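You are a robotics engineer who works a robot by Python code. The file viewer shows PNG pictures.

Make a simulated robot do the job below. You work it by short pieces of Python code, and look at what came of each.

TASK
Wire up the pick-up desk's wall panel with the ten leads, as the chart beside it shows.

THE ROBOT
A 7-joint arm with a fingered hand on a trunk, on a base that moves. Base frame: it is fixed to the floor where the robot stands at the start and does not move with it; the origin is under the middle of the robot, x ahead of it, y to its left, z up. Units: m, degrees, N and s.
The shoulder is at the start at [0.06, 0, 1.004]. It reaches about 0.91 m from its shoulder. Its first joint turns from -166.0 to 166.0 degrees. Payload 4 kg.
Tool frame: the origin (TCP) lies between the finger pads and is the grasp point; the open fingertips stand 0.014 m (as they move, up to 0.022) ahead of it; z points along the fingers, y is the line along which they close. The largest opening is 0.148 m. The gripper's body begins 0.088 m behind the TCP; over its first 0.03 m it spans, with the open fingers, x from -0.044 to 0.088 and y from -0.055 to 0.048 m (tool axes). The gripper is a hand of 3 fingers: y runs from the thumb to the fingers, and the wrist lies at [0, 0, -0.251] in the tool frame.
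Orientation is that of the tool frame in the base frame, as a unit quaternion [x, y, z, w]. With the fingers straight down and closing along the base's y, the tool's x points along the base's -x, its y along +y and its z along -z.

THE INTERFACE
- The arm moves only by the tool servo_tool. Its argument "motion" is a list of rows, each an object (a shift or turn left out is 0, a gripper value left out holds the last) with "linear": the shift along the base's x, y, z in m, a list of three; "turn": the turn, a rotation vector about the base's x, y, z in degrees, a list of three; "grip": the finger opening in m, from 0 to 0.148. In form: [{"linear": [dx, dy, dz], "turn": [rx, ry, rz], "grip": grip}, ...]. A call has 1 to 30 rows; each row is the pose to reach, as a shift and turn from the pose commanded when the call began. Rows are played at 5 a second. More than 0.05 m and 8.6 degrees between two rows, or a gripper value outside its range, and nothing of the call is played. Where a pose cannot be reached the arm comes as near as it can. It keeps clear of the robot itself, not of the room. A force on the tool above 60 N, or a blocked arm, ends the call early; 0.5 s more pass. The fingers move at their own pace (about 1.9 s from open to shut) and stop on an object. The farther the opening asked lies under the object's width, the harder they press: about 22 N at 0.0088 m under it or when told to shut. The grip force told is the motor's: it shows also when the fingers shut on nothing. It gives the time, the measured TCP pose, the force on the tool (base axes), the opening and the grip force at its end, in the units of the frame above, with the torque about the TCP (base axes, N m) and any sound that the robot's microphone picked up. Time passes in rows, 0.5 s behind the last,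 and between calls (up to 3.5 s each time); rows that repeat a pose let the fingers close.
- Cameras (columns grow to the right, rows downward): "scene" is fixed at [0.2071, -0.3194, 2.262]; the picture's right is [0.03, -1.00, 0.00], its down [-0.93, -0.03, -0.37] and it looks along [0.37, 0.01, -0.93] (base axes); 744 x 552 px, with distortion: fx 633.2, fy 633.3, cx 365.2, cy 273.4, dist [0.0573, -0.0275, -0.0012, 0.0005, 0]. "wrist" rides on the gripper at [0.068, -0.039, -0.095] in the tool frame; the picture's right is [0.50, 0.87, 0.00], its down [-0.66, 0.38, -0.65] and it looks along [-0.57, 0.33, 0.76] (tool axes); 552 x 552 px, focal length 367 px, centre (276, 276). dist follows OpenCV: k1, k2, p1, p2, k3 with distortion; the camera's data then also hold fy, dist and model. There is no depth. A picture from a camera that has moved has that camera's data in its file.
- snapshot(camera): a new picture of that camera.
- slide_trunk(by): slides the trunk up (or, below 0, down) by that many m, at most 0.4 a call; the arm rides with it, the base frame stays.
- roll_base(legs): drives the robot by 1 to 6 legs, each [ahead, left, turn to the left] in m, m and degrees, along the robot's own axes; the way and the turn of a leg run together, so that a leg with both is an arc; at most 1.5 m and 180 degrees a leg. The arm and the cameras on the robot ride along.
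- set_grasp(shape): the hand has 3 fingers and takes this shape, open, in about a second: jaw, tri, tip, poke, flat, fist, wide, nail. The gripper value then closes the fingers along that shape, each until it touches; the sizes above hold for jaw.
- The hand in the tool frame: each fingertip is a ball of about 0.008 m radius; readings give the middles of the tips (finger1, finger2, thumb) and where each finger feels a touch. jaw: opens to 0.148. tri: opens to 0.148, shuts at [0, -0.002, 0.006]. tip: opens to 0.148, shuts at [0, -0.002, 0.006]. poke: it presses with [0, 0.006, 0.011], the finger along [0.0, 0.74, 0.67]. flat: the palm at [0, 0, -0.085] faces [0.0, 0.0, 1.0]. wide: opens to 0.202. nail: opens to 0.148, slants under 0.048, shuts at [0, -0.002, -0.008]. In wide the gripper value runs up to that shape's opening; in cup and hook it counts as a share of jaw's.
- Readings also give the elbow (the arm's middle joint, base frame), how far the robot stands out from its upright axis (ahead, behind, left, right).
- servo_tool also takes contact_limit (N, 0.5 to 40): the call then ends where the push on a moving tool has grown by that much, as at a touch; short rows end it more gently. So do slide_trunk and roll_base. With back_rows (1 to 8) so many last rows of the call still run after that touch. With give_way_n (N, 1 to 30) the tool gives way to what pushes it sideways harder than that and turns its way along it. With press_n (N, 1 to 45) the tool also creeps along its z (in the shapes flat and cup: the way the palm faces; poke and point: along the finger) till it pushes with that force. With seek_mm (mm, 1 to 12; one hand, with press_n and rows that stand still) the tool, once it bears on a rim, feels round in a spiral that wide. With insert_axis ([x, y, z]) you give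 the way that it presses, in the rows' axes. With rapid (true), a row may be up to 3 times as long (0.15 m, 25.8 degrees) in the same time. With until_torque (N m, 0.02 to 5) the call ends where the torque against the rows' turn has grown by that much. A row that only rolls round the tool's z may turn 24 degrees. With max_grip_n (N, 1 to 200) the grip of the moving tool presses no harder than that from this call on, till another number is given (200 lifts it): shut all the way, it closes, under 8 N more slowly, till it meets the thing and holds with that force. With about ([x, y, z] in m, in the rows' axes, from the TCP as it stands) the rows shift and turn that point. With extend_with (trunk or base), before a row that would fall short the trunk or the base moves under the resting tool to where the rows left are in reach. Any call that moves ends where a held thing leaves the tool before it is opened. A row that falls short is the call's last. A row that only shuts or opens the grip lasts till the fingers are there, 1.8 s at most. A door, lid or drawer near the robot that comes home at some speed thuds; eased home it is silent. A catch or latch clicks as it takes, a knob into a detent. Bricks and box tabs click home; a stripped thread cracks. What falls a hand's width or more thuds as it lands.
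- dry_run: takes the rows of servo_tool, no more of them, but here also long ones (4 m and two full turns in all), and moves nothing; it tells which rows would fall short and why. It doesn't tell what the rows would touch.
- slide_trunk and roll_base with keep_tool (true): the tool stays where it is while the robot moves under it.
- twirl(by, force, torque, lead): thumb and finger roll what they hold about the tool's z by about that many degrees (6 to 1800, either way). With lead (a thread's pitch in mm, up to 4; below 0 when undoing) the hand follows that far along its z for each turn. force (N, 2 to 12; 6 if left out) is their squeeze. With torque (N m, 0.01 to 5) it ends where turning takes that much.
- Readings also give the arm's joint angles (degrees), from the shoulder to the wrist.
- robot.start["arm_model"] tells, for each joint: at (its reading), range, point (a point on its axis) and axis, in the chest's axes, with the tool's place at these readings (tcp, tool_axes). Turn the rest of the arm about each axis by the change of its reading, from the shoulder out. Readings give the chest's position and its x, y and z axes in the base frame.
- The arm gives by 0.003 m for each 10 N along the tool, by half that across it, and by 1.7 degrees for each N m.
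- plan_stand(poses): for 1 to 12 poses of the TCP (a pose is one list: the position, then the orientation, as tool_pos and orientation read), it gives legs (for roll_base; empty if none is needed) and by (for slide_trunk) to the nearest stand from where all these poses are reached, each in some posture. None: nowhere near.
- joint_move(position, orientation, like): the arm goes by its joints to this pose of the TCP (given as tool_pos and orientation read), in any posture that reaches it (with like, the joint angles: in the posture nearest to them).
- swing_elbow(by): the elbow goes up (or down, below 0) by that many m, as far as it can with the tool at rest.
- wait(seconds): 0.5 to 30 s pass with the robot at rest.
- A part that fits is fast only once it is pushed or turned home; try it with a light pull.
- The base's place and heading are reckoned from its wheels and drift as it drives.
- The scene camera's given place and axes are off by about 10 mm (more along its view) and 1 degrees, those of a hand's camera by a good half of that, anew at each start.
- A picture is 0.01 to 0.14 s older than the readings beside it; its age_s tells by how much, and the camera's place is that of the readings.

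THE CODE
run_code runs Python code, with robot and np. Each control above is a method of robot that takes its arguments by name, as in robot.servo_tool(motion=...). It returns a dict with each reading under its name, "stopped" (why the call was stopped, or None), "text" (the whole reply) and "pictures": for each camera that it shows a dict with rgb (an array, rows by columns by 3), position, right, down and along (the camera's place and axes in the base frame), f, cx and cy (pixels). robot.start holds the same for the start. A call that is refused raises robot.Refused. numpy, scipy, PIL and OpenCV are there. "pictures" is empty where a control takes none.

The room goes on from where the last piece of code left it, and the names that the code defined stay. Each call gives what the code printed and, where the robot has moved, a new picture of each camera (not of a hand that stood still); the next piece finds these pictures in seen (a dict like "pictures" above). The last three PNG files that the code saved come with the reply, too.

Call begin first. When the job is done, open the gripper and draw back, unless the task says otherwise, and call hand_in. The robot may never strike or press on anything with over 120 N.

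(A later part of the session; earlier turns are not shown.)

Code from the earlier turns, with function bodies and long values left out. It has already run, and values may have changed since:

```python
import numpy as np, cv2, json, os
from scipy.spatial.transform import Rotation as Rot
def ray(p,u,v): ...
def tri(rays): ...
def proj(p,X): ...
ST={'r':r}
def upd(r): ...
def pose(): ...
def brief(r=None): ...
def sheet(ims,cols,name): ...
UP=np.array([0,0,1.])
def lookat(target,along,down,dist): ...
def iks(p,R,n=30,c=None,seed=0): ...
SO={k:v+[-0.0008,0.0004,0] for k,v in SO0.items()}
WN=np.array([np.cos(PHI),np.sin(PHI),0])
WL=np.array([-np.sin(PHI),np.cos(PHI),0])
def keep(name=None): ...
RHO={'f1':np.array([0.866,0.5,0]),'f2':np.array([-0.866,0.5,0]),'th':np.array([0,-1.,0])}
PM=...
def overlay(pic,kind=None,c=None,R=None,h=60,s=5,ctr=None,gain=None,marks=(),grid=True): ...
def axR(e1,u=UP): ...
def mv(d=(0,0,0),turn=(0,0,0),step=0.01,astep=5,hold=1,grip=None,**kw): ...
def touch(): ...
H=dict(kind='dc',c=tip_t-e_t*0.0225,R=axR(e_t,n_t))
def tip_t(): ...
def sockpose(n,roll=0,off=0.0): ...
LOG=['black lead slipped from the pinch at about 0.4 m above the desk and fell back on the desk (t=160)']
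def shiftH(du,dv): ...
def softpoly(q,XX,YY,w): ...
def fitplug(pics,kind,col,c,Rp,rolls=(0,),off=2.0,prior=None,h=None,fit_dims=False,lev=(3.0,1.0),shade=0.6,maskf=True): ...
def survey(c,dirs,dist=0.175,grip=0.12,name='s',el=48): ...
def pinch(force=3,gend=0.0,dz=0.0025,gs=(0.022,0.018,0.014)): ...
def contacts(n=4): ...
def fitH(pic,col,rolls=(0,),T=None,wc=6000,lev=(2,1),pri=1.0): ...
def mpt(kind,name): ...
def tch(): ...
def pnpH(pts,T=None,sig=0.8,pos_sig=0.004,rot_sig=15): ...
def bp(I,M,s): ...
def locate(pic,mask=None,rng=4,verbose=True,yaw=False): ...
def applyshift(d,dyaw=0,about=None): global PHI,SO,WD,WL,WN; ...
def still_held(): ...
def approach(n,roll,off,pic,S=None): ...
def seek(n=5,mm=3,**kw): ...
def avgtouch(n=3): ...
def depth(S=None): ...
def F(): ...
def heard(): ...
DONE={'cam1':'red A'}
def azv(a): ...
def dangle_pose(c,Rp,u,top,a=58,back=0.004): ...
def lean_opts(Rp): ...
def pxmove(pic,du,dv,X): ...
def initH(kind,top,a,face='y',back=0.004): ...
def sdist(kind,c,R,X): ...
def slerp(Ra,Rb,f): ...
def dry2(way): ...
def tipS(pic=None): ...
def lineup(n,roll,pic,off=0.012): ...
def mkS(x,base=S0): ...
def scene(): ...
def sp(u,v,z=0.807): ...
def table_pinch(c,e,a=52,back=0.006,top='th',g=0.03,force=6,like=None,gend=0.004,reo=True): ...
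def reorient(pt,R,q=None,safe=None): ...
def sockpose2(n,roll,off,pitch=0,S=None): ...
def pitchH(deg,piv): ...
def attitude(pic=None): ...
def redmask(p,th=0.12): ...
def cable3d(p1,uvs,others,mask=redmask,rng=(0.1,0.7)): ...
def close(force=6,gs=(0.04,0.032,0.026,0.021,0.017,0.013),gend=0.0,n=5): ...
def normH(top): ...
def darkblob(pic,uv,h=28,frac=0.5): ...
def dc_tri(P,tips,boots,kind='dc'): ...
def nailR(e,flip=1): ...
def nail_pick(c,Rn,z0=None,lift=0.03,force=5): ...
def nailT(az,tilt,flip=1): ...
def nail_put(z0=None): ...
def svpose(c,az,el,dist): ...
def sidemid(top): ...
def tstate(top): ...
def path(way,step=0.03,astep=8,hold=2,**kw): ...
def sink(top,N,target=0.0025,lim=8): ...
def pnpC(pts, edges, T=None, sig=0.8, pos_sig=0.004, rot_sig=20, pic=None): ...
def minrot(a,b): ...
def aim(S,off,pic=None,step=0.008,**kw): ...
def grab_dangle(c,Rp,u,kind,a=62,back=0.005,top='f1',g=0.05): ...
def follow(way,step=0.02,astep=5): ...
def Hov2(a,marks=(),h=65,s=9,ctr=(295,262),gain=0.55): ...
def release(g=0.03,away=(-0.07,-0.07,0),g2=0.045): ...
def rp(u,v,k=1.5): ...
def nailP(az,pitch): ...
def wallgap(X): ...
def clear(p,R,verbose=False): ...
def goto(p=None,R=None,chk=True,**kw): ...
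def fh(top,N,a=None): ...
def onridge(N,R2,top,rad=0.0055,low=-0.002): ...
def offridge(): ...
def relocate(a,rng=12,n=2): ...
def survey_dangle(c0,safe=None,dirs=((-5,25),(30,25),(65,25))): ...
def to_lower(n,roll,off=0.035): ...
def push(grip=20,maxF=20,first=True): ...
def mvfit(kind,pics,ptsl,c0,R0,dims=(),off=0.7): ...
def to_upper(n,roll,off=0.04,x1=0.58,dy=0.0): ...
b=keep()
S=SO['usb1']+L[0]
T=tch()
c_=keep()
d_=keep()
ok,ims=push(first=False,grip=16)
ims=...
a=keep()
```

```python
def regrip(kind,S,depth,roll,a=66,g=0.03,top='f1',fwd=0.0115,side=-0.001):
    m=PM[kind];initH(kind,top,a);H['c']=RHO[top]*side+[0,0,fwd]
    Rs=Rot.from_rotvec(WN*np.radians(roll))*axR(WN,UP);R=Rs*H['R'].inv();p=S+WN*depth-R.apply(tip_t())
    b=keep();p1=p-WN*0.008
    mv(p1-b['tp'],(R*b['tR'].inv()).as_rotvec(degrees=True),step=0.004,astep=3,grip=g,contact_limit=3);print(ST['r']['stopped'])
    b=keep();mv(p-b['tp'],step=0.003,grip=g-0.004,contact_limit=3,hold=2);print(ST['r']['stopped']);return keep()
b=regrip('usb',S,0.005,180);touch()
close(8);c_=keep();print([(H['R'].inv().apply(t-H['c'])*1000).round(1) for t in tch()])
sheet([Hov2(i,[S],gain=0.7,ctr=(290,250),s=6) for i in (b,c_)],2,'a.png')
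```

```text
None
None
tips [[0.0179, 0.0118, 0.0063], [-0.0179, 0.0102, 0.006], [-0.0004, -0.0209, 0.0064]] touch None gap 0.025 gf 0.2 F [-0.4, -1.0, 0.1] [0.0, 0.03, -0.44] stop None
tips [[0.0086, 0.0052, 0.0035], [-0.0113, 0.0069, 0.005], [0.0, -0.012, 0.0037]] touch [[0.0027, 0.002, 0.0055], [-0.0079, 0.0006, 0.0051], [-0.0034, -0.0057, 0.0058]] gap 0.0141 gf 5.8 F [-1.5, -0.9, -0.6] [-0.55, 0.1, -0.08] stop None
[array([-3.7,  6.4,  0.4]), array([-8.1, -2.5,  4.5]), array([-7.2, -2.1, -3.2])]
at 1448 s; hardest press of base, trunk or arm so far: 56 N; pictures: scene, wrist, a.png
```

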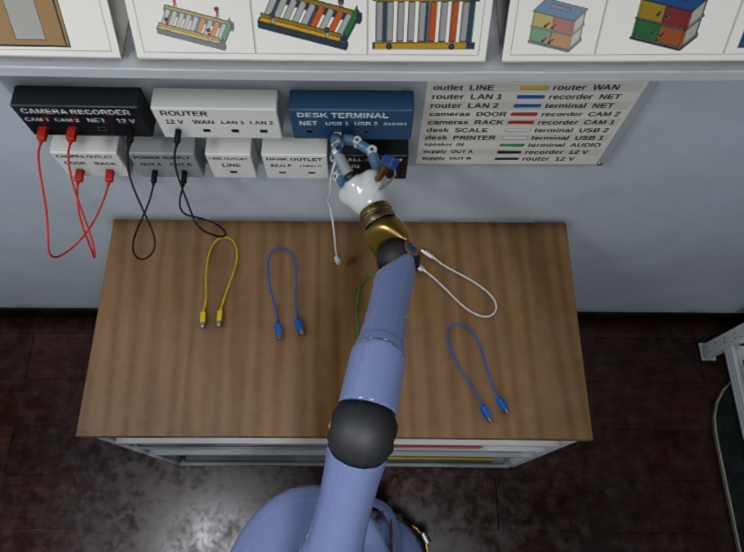

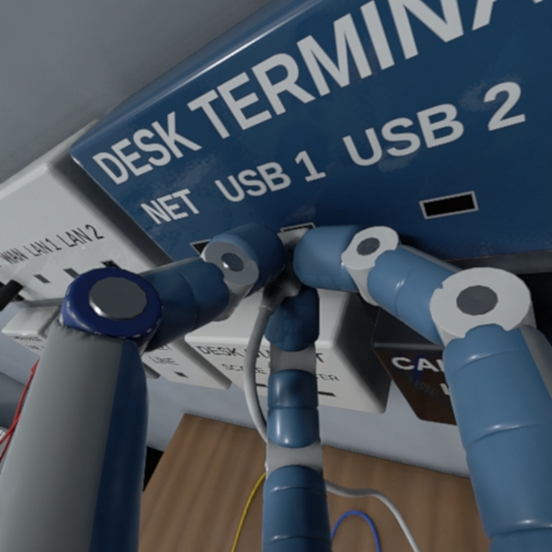

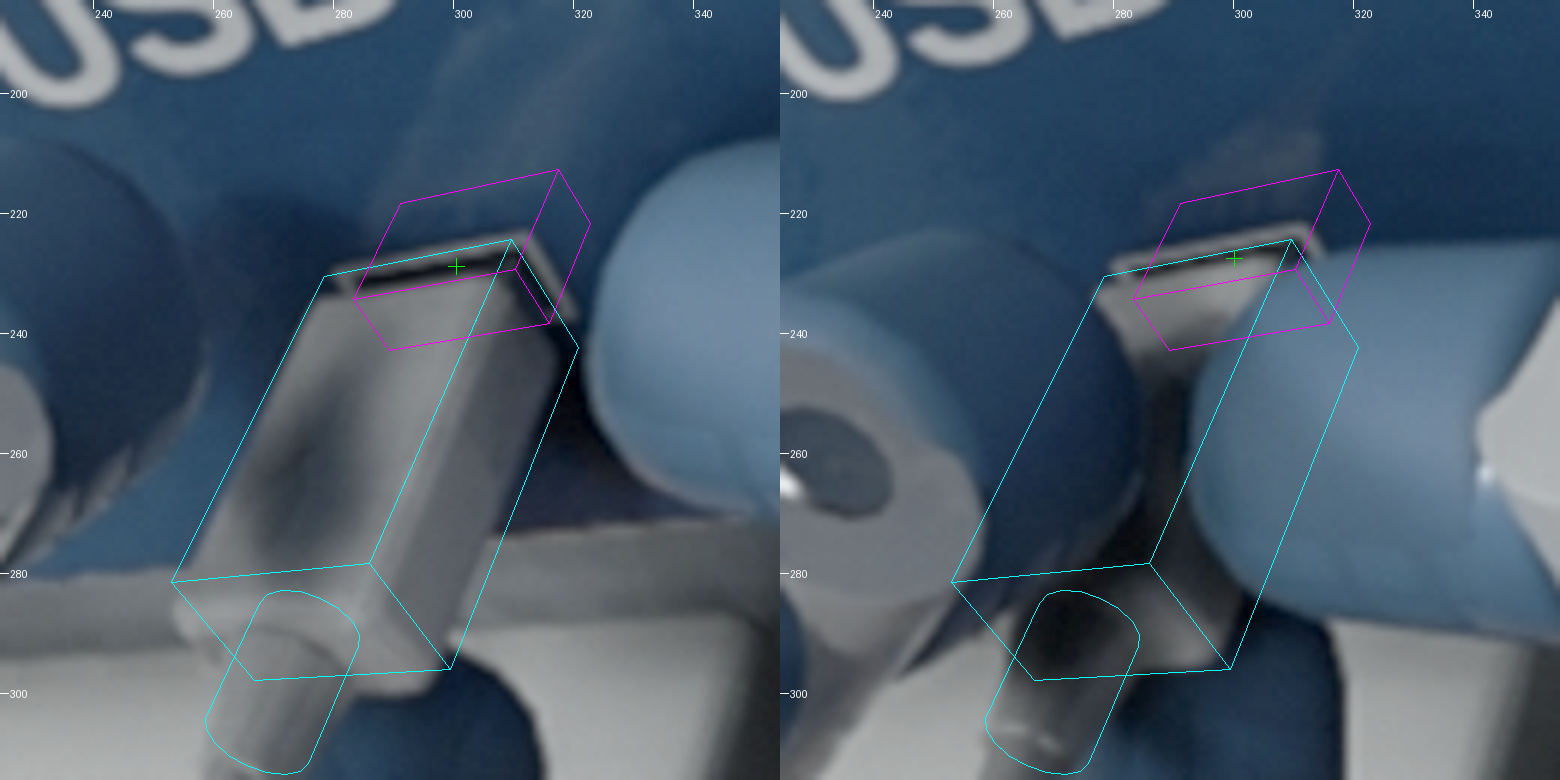

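```python
import inspect
print(ST.keys()); print(tipS())
```

```text
dict_keys(['r', 'pic', 'S', 'n'])
[ 4.2121 -1.3271 -0.2435]
at 1448 s; hardest press of base, trunk or arm so far: 56 N; pictures: none, as the robot has not moved
```

```python
def push2(grip=16,maxF=20,n=8,stepd=0.0015,latgain=0.0):
    m=PM[H['kind']];Ln=m['Ln']*1000;ims=[]
    upd(robot.servo_tool(motion=[{'grip':0.0}]*2,max_grip_n=grip));snapd=False
    d0=tipS();print('start',d0.round(1),F(),tch())
    for k in range(n):
        f=F();lat=np.clip((WL*f[1]+UP*f[2])*latgain,-0.0005,0.0005)
        r=mv(WN*stepd+lat,hold=2);h=heard()
        pic=keep();d=tipS(pic);f=F();print(k,d.round(1),f,r['gripper_force'],h,r['stopped'] or '',[ (x*1000).round(1) if np.abs(x).max()<1 else x for x in tch()])
        if h and 'snap' in h[0]: snapd=True;break
        if h: break
        if len(tch())<2: print('lost');break
        if f[0]<-maxF or d[0]>Ln+5: break
    ims.append(pic)
    return snapd,ims
ok,ims=push2()
from PIL import Image
Image.fromarray(ims[-1]['rgb']).save('a.png')
```

```text
start [ 4.3 -1.6 -0.1] [-1.6 -0.8  0.3] [array([0.0044, 0.0027, 0.007 ]), array([-0.0085,  0.0015,  0.0034]), array([-0.0031, -0.0061,  0.0056])]
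0 [ 5.3 -1.9  1.5] [-4.5 -1.9 -0. ] 16.4 []  [array([4. , 2.3, 7.4]), array([-7.9,  1.5,  3.7]), array([-2.6, -6.8,  3.5])]
1 [ 5.4 -2.1  1.6] [-4.9 -2.   0.3] 16.1 []  [array([3.1, 2.4, 8.5]), array([-7.3,  2.3,  4.1]), array([-3.5, -6.2,  4.3])]
2 [ 5.7 -2.4  1.3] [-8.2 -2.3 -0.1] 16.2 []  [array([3.9, 2.2, 8.2]), array([-7.3,  2.2,  4. ]), array([-2.4, -6.5,  3.9])]
3 [ 6.  -2.3  1.3] [-9.1 -2.4  0.1] 16.2 []  [array([3.3, 1.7, 7.4]), array([-6.9,  2.6,  3.7]), array([-2.7, -6.2,  4.3])]
4 [ 7.6 -2.1  0.3] [-9.7 -2.2  0. ] 16.0 ['heard: snap']  [array([2.2, 1.7, 7.6]), array([-7.7,  1.9,  2.7]), array([-3.2, -6.2,  4.4])]
at 1452 s; hardest press of base, trunk or arm so far: 56 N; pictures: scene, wrist, a.png
```

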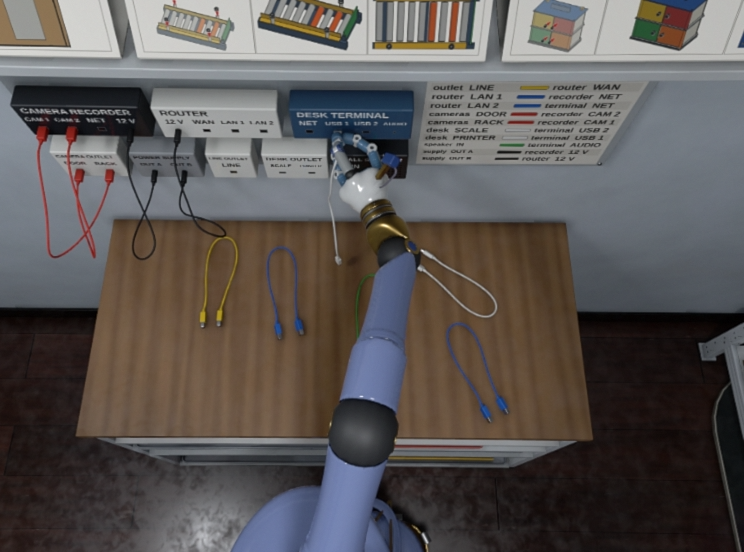

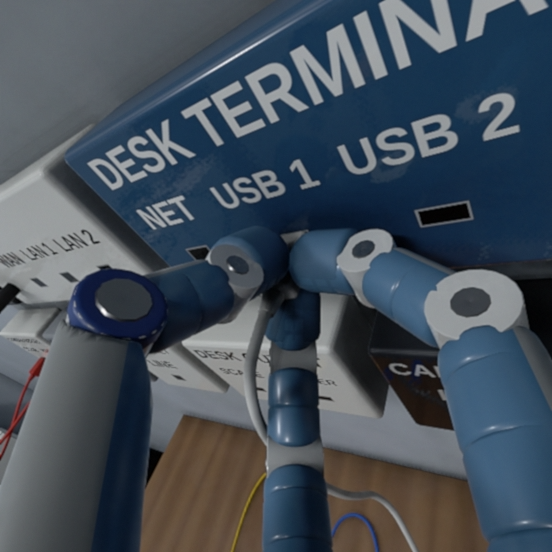

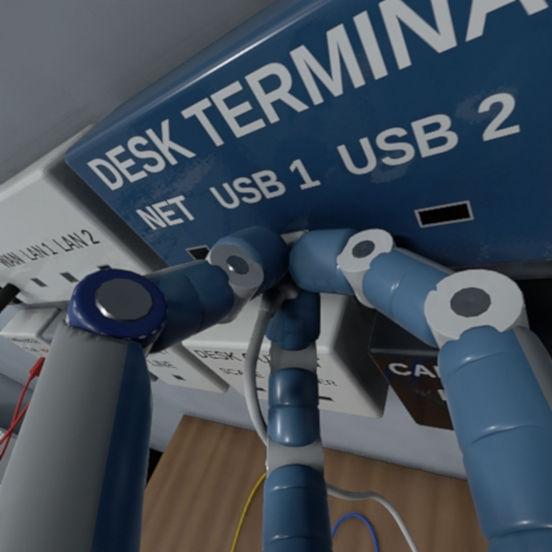

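```python
mv(WN*0.001,hold=1);print(F(),tipS());mv(-WN*0.003,step=0.002,hold=1);print(F(),tipS())
print(DONE)
DONE['usb1']='w2'
j,k=release(g=0.024,away=(-0.06,-0.06,0),g2=0.045)
Image.fromarray(np.hstack([j['rgb'],k['rgb']])).save('a.png')
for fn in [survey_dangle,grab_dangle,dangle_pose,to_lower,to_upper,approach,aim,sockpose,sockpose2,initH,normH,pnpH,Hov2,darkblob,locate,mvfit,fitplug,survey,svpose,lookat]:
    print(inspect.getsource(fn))
```

```text
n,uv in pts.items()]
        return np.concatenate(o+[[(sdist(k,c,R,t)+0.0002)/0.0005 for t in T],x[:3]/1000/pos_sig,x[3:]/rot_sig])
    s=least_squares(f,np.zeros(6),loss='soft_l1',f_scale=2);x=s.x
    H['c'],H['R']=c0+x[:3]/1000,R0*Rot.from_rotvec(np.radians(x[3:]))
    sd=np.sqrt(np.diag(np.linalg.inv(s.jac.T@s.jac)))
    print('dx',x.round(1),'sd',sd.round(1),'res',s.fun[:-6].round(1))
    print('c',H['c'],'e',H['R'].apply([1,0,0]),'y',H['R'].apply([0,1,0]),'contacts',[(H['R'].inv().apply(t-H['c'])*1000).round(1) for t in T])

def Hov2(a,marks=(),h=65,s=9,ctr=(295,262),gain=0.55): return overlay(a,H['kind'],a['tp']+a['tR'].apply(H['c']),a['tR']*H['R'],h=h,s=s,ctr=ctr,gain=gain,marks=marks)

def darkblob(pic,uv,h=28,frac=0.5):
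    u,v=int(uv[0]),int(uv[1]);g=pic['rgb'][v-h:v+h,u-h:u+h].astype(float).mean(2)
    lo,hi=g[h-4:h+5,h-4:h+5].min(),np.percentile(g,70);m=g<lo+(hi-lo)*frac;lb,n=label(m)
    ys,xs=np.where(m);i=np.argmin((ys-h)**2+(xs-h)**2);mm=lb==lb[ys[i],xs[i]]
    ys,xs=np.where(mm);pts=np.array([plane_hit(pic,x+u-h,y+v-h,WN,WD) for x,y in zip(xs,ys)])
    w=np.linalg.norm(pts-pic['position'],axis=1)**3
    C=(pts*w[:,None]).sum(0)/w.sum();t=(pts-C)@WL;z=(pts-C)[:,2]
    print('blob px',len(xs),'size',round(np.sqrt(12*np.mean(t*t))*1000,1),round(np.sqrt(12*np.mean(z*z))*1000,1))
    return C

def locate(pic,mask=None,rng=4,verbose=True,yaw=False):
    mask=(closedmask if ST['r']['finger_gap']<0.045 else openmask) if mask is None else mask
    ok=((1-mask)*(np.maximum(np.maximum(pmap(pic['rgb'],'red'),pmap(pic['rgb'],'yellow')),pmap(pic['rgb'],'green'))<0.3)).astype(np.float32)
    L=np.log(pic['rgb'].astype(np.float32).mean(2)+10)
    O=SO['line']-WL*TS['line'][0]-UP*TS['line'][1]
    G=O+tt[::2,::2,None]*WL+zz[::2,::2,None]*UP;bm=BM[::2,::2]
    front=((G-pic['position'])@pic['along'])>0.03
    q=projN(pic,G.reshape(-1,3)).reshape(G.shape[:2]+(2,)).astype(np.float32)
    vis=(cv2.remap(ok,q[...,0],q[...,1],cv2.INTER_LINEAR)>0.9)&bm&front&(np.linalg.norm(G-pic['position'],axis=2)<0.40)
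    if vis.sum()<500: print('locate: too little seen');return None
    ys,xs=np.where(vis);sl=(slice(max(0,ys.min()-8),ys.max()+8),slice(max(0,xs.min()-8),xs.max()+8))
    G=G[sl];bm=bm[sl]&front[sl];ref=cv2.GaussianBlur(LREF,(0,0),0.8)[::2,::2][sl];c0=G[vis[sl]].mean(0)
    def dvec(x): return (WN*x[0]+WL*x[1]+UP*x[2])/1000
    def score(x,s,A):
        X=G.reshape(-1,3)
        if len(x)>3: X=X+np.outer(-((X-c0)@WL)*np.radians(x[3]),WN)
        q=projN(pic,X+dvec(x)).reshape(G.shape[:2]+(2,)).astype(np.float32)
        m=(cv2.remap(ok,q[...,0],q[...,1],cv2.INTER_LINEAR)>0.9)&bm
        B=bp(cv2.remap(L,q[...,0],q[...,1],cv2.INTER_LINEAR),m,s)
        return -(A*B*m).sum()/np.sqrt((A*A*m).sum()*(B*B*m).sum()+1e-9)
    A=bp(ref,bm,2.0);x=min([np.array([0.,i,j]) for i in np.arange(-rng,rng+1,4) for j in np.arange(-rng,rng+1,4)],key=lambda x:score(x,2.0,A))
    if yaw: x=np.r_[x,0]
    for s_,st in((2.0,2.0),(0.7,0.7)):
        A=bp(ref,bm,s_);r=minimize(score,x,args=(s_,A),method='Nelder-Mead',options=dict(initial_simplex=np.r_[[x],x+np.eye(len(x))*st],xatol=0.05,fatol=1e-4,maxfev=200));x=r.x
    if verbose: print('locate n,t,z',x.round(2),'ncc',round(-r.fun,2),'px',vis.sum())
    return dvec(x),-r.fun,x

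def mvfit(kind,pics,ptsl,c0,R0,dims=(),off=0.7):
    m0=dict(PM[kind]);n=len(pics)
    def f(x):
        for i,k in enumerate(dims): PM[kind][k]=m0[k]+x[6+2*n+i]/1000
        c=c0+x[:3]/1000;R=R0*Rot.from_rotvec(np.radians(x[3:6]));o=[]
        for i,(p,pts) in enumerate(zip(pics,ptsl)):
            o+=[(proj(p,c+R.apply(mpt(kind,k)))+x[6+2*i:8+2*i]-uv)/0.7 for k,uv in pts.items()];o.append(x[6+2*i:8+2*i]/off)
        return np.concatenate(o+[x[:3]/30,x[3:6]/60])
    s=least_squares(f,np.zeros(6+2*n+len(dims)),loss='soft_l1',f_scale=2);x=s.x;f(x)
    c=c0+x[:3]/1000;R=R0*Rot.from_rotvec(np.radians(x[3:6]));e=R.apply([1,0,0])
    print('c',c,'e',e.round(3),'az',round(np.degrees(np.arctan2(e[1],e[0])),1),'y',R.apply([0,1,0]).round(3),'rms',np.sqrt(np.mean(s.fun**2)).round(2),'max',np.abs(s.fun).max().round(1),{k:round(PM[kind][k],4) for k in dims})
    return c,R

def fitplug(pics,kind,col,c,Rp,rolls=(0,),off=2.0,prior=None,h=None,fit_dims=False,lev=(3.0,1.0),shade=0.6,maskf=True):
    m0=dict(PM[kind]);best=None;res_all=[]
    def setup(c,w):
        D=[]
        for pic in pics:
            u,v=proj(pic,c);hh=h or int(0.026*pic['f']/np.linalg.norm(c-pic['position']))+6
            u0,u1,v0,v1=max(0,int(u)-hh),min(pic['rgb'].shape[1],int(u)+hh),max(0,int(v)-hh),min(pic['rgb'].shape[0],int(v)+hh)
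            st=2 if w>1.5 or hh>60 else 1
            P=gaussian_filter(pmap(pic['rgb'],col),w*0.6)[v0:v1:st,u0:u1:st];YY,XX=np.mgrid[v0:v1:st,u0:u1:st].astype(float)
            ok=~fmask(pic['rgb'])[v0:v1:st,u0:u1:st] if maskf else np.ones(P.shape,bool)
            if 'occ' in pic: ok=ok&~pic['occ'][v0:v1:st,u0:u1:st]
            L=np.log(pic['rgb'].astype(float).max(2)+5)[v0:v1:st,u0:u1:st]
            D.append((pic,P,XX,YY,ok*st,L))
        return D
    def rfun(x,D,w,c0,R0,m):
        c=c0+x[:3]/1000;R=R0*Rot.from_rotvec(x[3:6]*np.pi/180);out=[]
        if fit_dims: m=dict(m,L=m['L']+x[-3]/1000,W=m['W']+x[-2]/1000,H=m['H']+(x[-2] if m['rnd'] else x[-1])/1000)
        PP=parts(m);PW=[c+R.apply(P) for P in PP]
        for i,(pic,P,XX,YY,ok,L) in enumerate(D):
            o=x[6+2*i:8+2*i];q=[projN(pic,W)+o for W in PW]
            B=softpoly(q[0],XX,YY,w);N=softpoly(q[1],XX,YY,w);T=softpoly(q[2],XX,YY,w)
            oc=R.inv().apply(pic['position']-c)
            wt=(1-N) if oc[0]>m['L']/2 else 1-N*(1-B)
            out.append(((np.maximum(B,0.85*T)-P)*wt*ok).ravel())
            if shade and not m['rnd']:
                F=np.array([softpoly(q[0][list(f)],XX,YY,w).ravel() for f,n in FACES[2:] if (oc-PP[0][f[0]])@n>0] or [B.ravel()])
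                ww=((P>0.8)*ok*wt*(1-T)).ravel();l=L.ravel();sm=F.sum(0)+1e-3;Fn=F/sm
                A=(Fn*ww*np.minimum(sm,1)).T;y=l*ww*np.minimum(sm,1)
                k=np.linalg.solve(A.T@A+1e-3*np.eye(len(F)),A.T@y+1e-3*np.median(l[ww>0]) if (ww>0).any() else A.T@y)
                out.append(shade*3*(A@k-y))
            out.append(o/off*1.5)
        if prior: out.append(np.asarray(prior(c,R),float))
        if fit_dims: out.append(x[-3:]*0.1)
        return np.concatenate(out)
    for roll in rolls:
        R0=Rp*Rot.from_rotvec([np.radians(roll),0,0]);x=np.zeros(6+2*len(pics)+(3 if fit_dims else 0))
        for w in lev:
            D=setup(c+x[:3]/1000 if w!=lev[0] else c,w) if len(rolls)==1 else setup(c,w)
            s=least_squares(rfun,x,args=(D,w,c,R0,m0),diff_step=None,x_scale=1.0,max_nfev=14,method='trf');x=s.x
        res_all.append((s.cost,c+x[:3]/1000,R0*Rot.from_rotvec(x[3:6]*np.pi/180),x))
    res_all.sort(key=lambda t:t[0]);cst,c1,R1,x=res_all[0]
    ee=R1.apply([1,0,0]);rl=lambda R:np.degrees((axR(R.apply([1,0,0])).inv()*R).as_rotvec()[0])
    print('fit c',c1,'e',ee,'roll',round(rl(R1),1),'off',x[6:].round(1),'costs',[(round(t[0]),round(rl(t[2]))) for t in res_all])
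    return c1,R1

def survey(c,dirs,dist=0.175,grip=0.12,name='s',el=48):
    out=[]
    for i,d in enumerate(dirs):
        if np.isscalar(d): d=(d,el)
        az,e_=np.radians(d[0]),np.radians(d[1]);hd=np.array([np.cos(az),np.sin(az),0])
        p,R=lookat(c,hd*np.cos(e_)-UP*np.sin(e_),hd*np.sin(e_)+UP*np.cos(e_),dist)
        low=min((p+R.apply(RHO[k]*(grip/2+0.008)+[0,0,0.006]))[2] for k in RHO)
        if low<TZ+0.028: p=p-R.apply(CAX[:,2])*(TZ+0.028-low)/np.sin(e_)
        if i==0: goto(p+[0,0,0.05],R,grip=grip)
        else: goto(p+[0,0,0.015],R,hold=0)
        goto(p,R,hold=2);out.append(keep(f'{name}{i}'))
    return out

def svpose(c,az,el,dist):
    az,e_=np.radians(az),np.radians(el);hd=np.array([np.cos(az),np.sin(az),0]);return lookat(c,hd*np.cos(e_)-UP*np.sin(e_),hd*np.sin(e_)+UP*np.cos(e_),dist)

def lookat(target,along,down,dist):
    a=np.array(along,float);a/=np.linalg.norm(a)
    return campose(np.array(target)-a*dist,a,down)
at 1461 s; hardest press of base, trunk or arm so far: 56 N; pictures: scene, wrist, a.png
```

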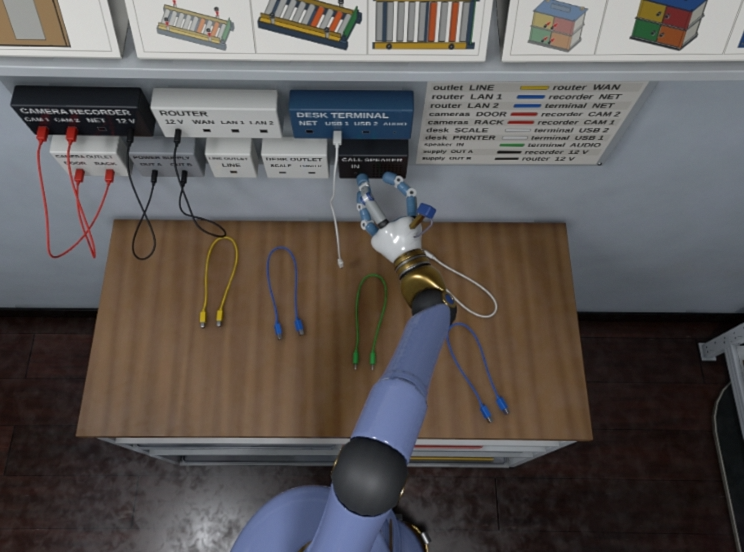

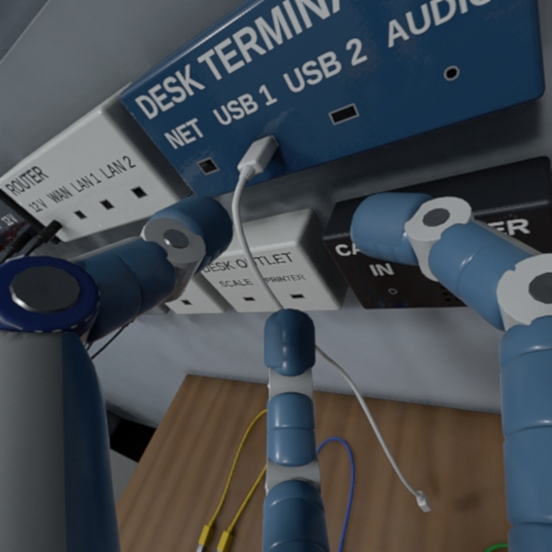

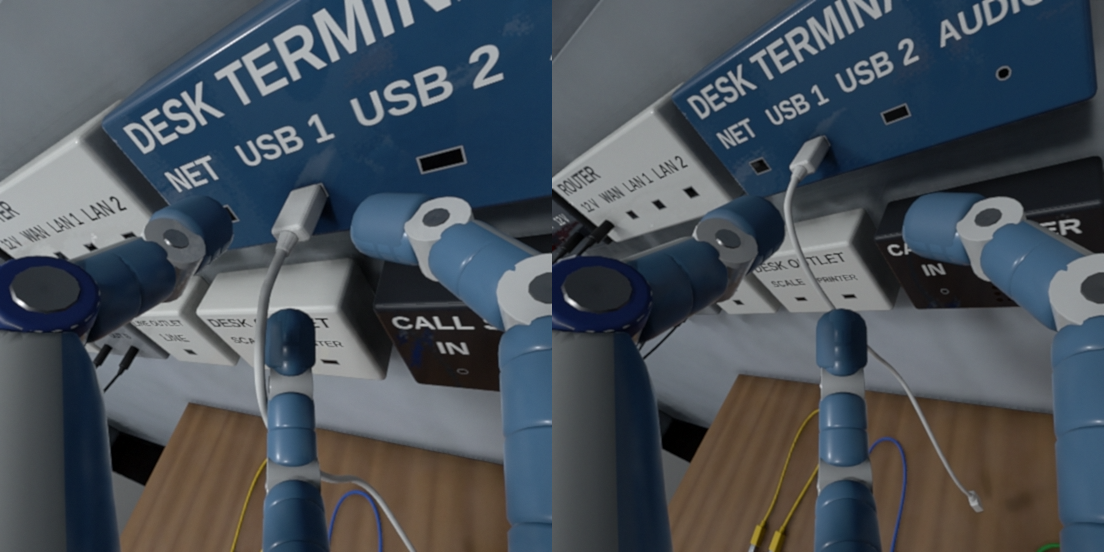

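```python
w=keep();sc=seen['scene']
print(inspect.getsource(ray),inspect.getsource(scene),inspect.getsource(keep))
c0,err=tri([ray(w,423,503),ray(scene(),340,263)]);print(c0,err)
```

```text
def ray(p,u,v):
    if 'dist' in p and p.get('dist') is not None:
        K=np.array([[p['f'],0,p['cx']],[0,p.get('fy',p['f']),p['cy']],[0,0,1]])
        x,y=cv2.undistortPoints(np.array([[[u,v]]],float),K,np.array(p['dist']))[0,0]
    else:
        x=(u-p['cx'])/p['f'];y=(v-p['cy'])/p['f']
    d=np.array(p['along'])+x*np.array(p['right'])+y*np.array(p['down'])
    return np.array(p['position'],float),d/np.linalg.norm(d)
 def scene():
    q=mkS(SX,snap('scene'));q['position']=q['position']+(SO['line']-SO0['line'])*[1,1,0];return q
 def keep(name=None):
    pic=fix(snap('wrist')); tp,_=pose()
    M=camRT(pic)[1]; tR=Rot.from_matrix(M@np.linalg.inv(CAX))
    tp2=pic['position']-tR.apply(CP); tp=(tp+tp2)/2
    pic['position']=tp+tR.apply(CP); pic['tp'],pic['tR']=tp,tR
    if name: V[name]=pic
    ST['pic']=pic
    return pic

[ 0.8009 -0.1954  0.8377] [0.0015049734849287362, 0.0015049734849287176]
at 1461 s; hardest press of base, trunk or arm so far: 56 N; pictures: none, as the robot has not moved
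```

```python
brief()
p,R=pose()
goto(p+[-0.12,-0.04,-0.05],R,grip=0.06)
for d in ((-5,25),(30,25),(60,25)):
    pp,RR=svpose(c0,d[0],d[1],0.23);print(pp,clear(pp,RR), len(iks(pp,RR)))
P=survey_dangle(c0,safe=[0.58,-0.3,1.05],dirs=((-5,28),(30,28),(60,28)))
```

```text
stop None pos [0.7766, -0.2757, 1.2788] q [0.681, -0.189, 0.506, -0.494] F [-0.5, 0.1, 0.7] gap 0.0444 gf 0.1 J [21.9, 24.2, 3.3, 99.4, 117.1, 54.1, 16.6]
[ 0.7031 -0.1814  0.886 ] 0.10458892349949503 29
[ 0.7128 -0.24    0.886 ] 0.10458892349949503 26
[ 0.7469 -0.2781  0.886 ] 0.10458892349949503 24
J [5.9, 11.2, -1.2, 117.8, 0.5, 30.5, -61.2] 
stop None pos [0.748, -0.2741, 0.892] q [-0.258, 0.949, 0.127, 0.128] F [-0.6, -0.6, -0.2] gap 0.0995 gf 0.0 J [30.0, 64.3, 37.9, 66.4, -18.6, 49.2, -120.8]
at 1472 s; hardest press of base, trunk or arm so far: 56 N; pictures: scene, wrist, a.png
```

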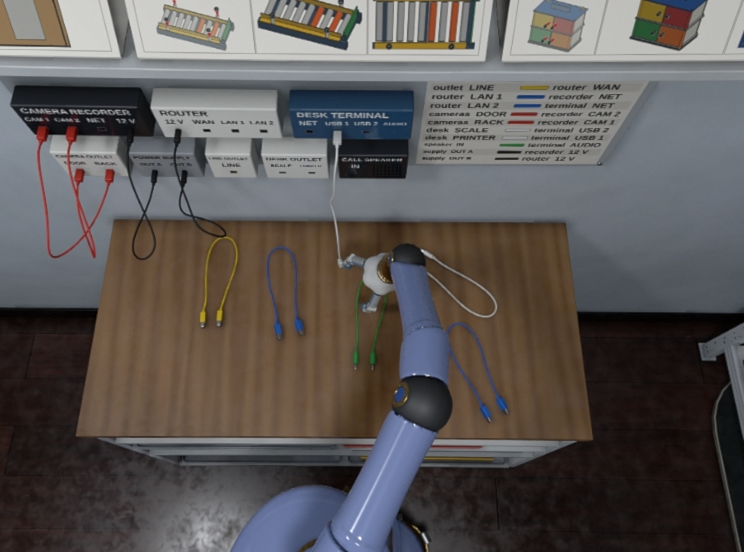

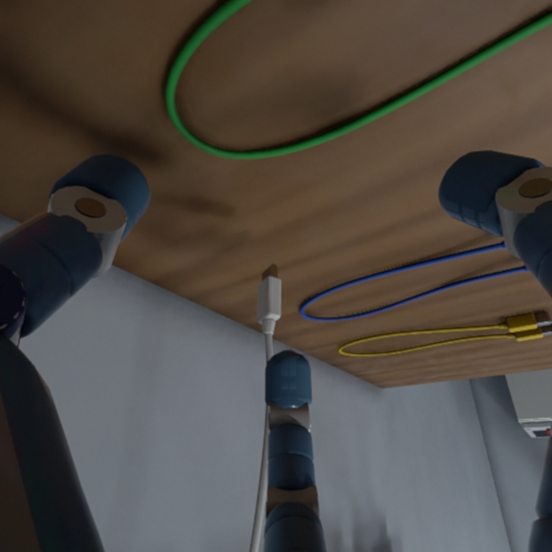

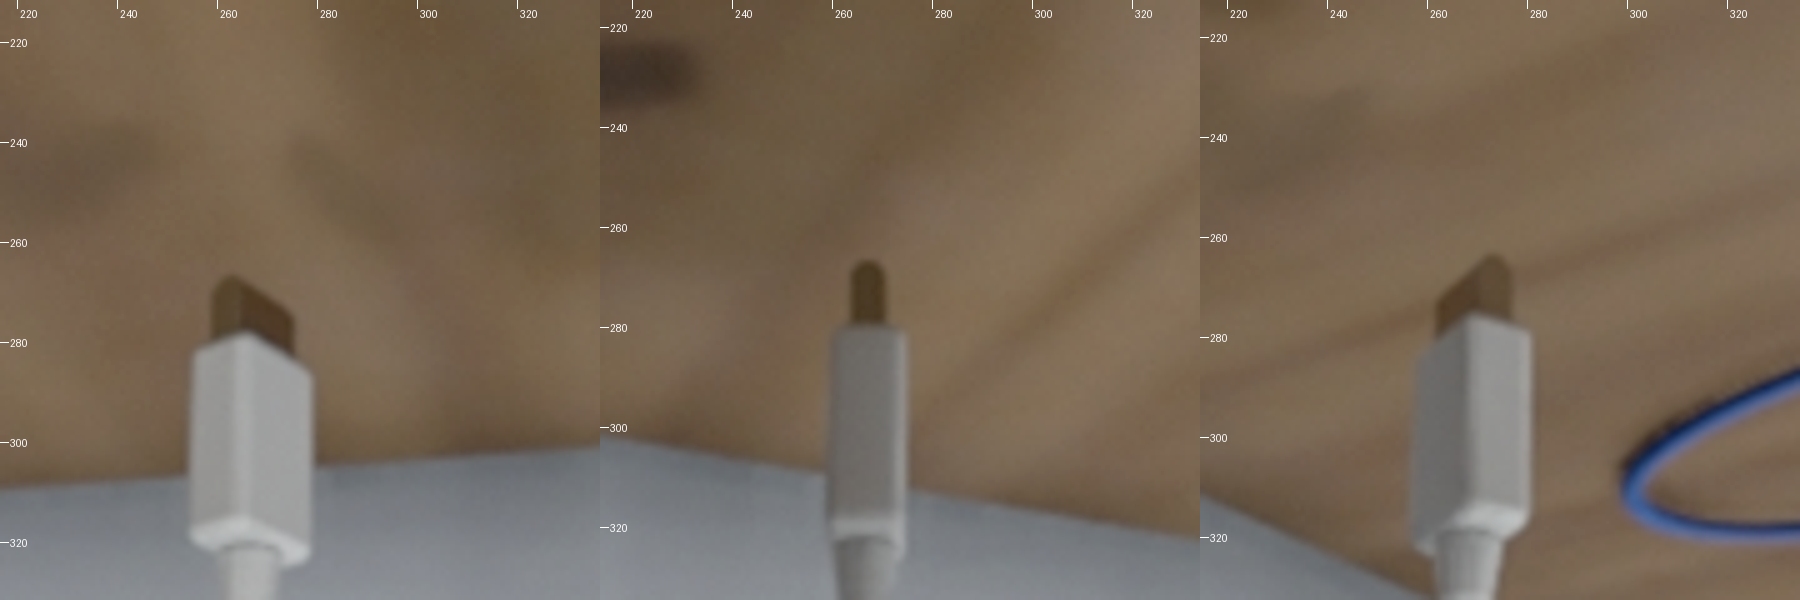

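```python
print(PM['usb'])
u=azv(208);e=-UP
R0=Rot.from_matrix(np.array([e,u,np.cross(e,u)]).T)
print(R0.apply([0,0,1]))
def pk(P,h=60,s=5,c=None):
    # returns function mapping sheet coords to pixel coords
    def f(i,X,Y):
        ctr=proj(P[i],c);u0,v0=int(round(ctr[0]))-h,int(round(ctr[1]))-h
        return np.array([(X-i*2*h*s)/s+u0-0.5,Y/s+v0-0.5])
    return f
f=pk(P,c=c0)
c1,_=tri([ray(P[0],*f(0,252,445)),ray(P[1],*f(1,868,440)),ray(P[2],*f(2,1473,435))]);print(c1,_)
for k in ['f++','f+-','f-+','f--','r++','r+-','r-+','r--']: print(k,[proj(p,c1+R0.apply(mpt('usb',k))).round(0) for p in P])
sheet([overlay(p,'usb',c1,R0,ctr=proj(p,c0),h=60,s=5) for p in P],3,'a.png')
```

```text
{'L': 0.025, 'W': 0.0138, 'H': 0.009, 'Ln': 0.009, 'Wn': 0.012, 'Hn': 0.0046, 'Lb': 0.008, 'Db': 0.006, 'rnd': False, 'ch': 0.0015}
[-0.4695  0.8829 -0.    ]
[ 0.801  -0.2011  0.8574] [0.0007902330112155003, 0.0007124978200132823, 0.0008150129422115044]
f++ [array([268., 278.]), array([273., 279.]), array([282., 277.])]
f+- [array([256., 281.]), array([259., 279.]), array([270., 274.])]
f-+ [array([279., 286.]), array([273., 289.]), array([271., 286.])]
f-- [array([268., 289.]), array([259., 289.]), array([259., 283.])]
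r++ [array([267., 315.]), array([273., 318.]), array([283., 316.])]
r+- [array([255., 318.]), array([258., 318.]), array([270., 313.])]
r-+ [array([280., 322.]), array([273., 326.]), array([270., 323.])]
r-- [array([268., 325.]), array([259., 326.]), array([258., 320.])]
at 1472 s; hardest press of base, trunk or arm so far: 56 N; pictures: a.png
```

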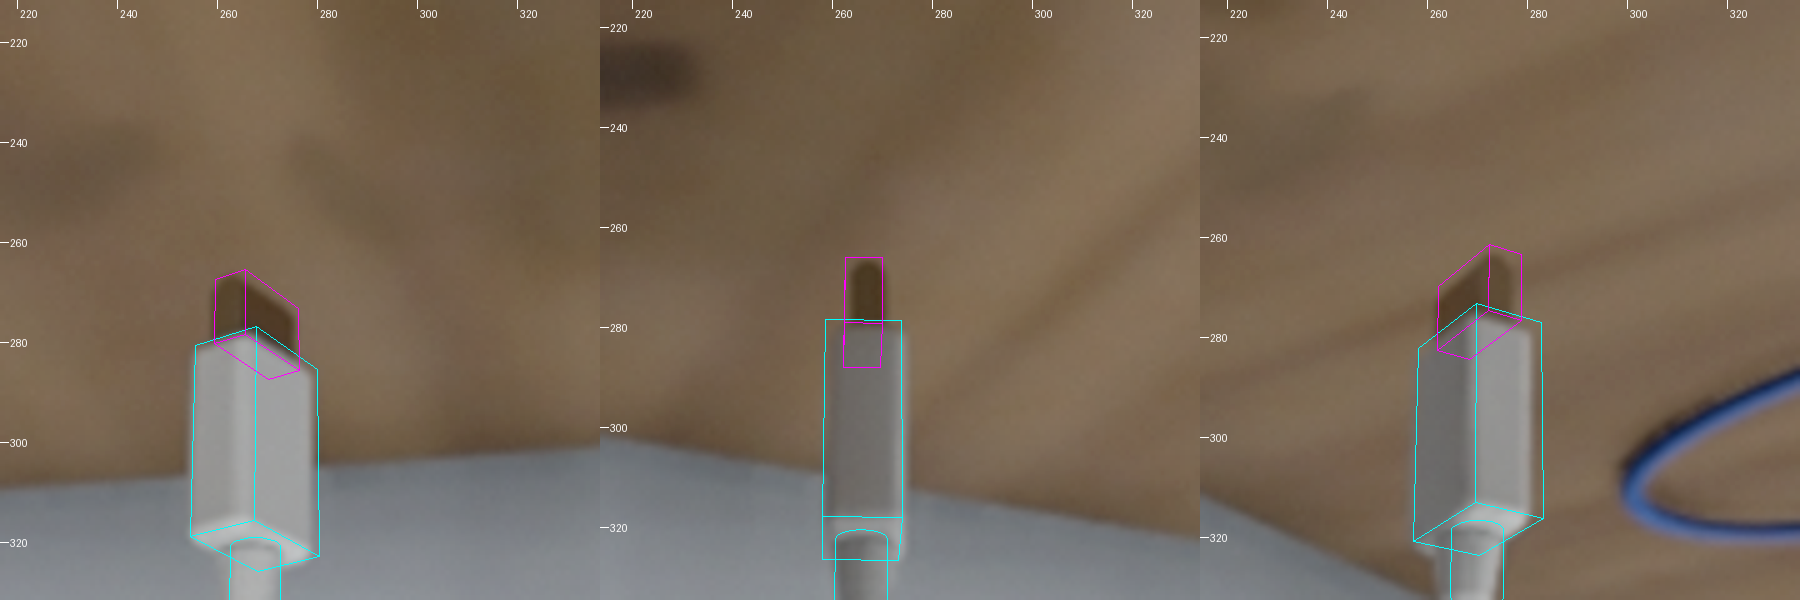

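```python
pts=[{'f++':f(0,247,332),'f+-':f(0,194,350),'f-+':f(0,312,374),'r++':f(0,243,519),'r+-':f(0,191,537),'r-+':f(0,311,556)},
{'f++':f(1,903,328),'f+-':f(1,833,327),'r++':f(1,903,520),'r+-':f(1,829,519)},
{'f++':f(2,1530,333),'f+-':f(2,1473,314),'f--':f(2,1416,358),'r++':f(2,1529,520),'r+-':f(2,1471,505),'r--':f(2,1415,545)}]
c,Rp=mvfit('usb',P,pts,c1,R0)
u=Rp.apply([0,1,0])
a=grab_dangle(c,Rp,u,'usb',a=60)
Hov2(a).save('a.png')
```

```text
c [ 0.8012 -0.2011  0.8578] e [ 0.01   0.009 -1.   ] az 43.0 y [-0.87  -0.493 -0.013] rms 0.57 max 1.7 {}
every row is in reach
stop None pos [0.7988, -0.2038, 0.8675] q [-0.478, 0.837, 0.001, 0.264] F [-0.7, -0.8, 0.3] gap 0.0499 gf 0.1 J [23.4, 65.4, 36.7, 73.7, -33.6, 24.0, -133.0]
at 1477 s; hardest press of base, trunk or arm so far: 56 N; pictures: scene, wrist, a.png
```

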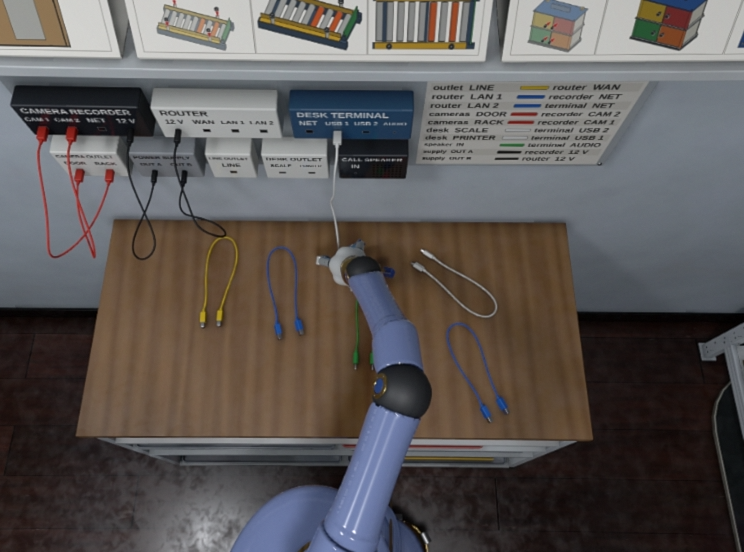

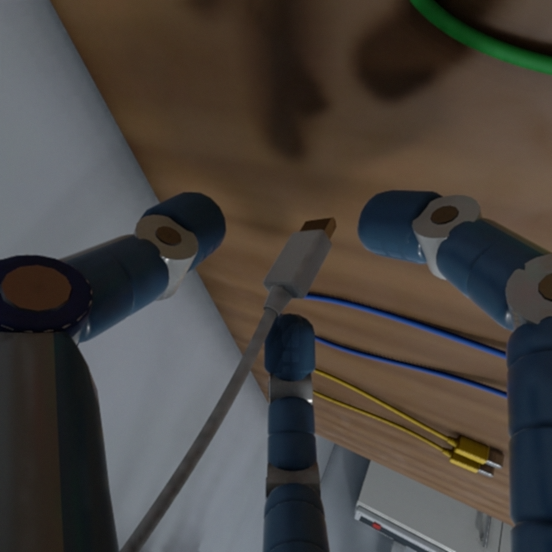

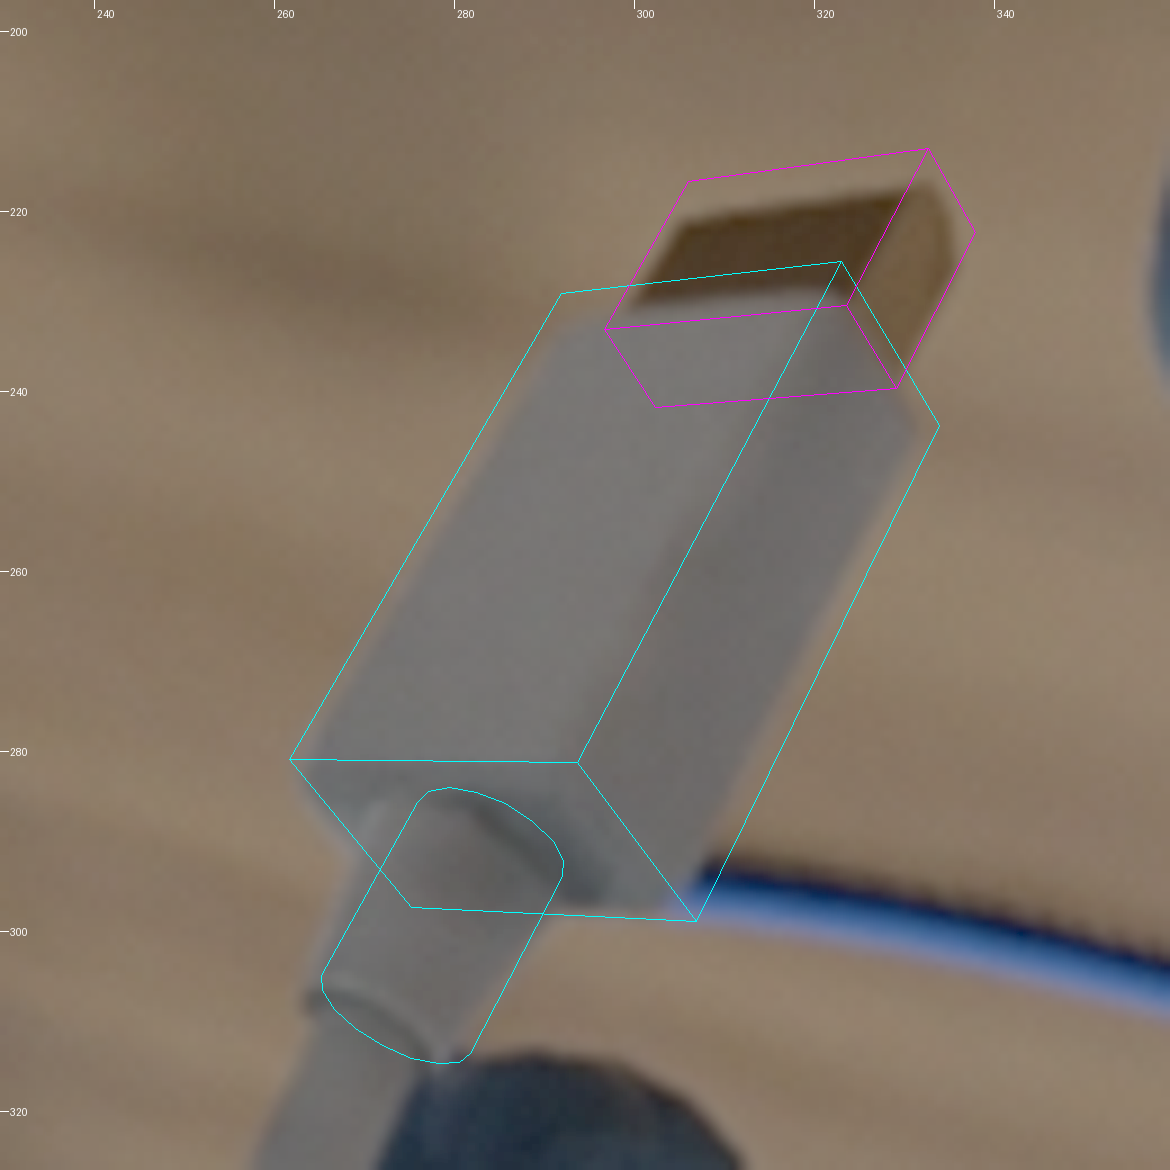

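```python
close(8);initH('usb','f1',66);normH('f1');a=keep();Hov2(a).save('a.png')
for r_ in (180,170):
    pS,RS=sockpose('printer',r_,0.035);print(pS,clear(pS,RS),clear(pS+WN*0.045,RS))
```

```text
tips [[0.0091, 0.0071, 0.0036], [-0.01, 0.0058, 0.0042], [0.0003, -0.0136, 0.0049]] touch [[0.0047, 0.0024, 0.0058], [-0.0071, 0.0022, 0.0043], [-0.0029, -0.0077, 0.0058]] gap 0.015 gf 7.7 F [0.6, -0.4, -0.4] [0.02, 0.05, -0.17] stop None
z toward cam -0.566677444937414
[ 0.8187 -0.1545  1.1353] 0.09986337084570465 0.05486337084570472
[ 0.8187 -0.1544  1.1365] 0.09986337084570487 0.05486337084570472
at 1481 s; hardest press of base, trunk or arm so far: 56 N; pictures: scene, wrist, a.png
```

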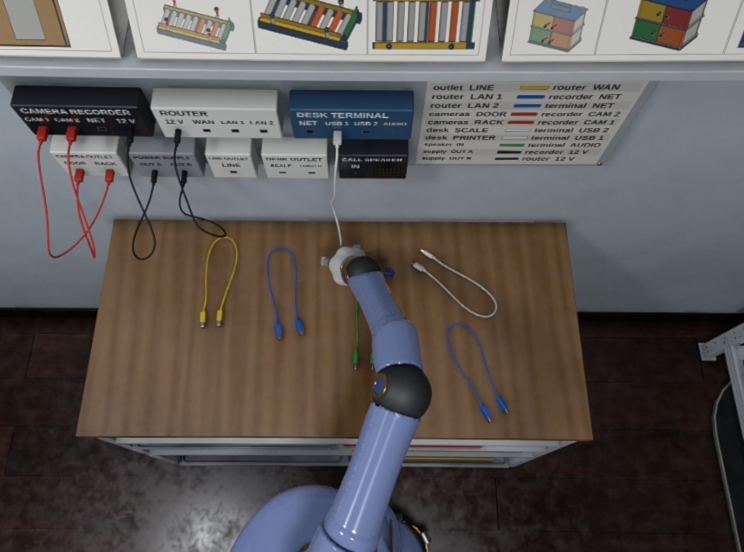

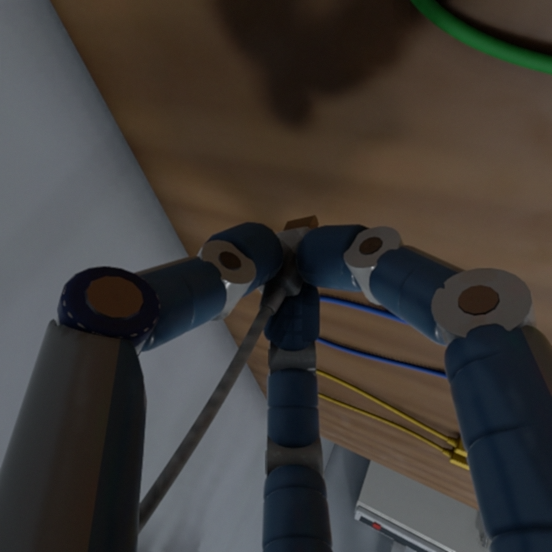

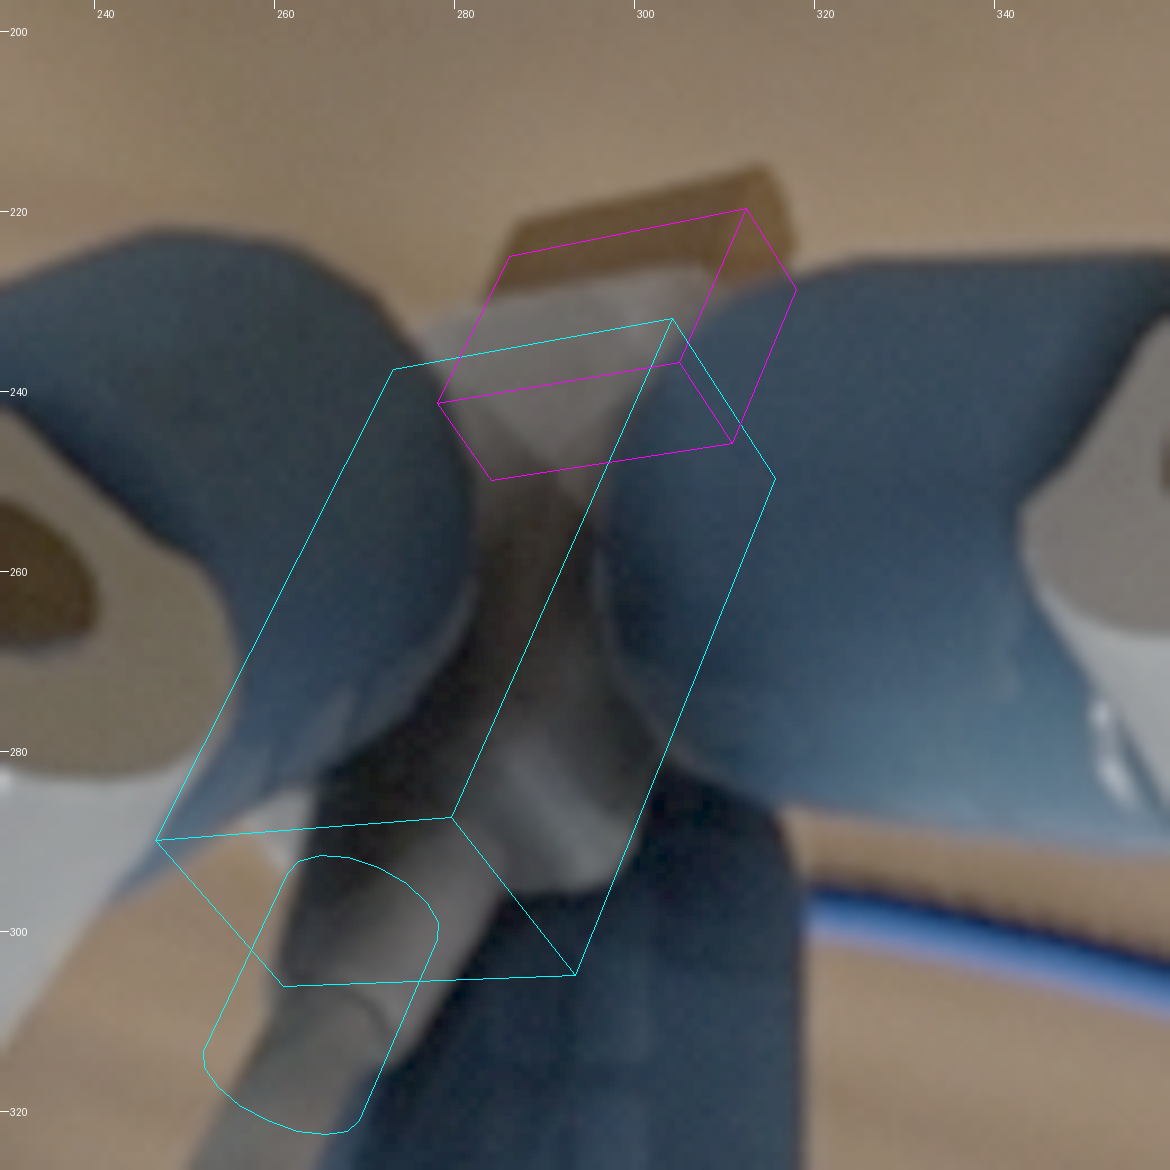

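```python
way=to_lower('printer',180); touch(); a=keep(); Hov2(a,marks=[SO['printer']]).save('a.png')
```

```text
every row is in reach
[[3.6, 1.7, 5.3], [-7.1, 1.2, 3.4], [-2.8, -7.4, 5.2]] 8.2 0.0143 [ 0.7  0.1 -0.1]
[[2.8, 2.3, 6.7], [-8.0, -0.3, 4.2], [-2.9, -6.8, 3.5]] 7.5 0.015 [ 0.3 -0.1 -0.9]
[[3.5, 2.3, 5.5], [-7.5, 1.1, 3.0], [-3.1, -6.9, 3.6]] 8.1 0.0155 [ 0.7  0.1 -0.2]
[[3.3, 1.7, 4.5], [-6.6, 1.7, 4.1], [-3.2, -7.0, 4.8]] 8.3 0.0152 [-0.5  0.2 -0.8]
stop None pos [0.8202, -0.1544, 1.1373] q [0.682, -0.189, 0.506, -0.493] F [-0.5, 0.2, -0.8] gap 0.0152 gf 8.3 J [-34.5, 57.2, -55.8, 99.7, -22.8, -74.8, -155.6]
tips [[0.0078, 0.0051, 0.0031], [-0.0097, 0.006, 0.0041], [-0.0002, -0.012, 0.0034]] touch [[0.0033, 0.0017, 0.0045], [-0.0066, 0.0017, 0.0041], [-0.0032, -0.007, 0.0048]] gap 0.0152 gf 8.3 F [-0.5, 0.2, -0.8] None stop None
at 1489 s; hardest press of base, trunk or arm so far: 56 N; pictures: scene, wrist, a.png
```

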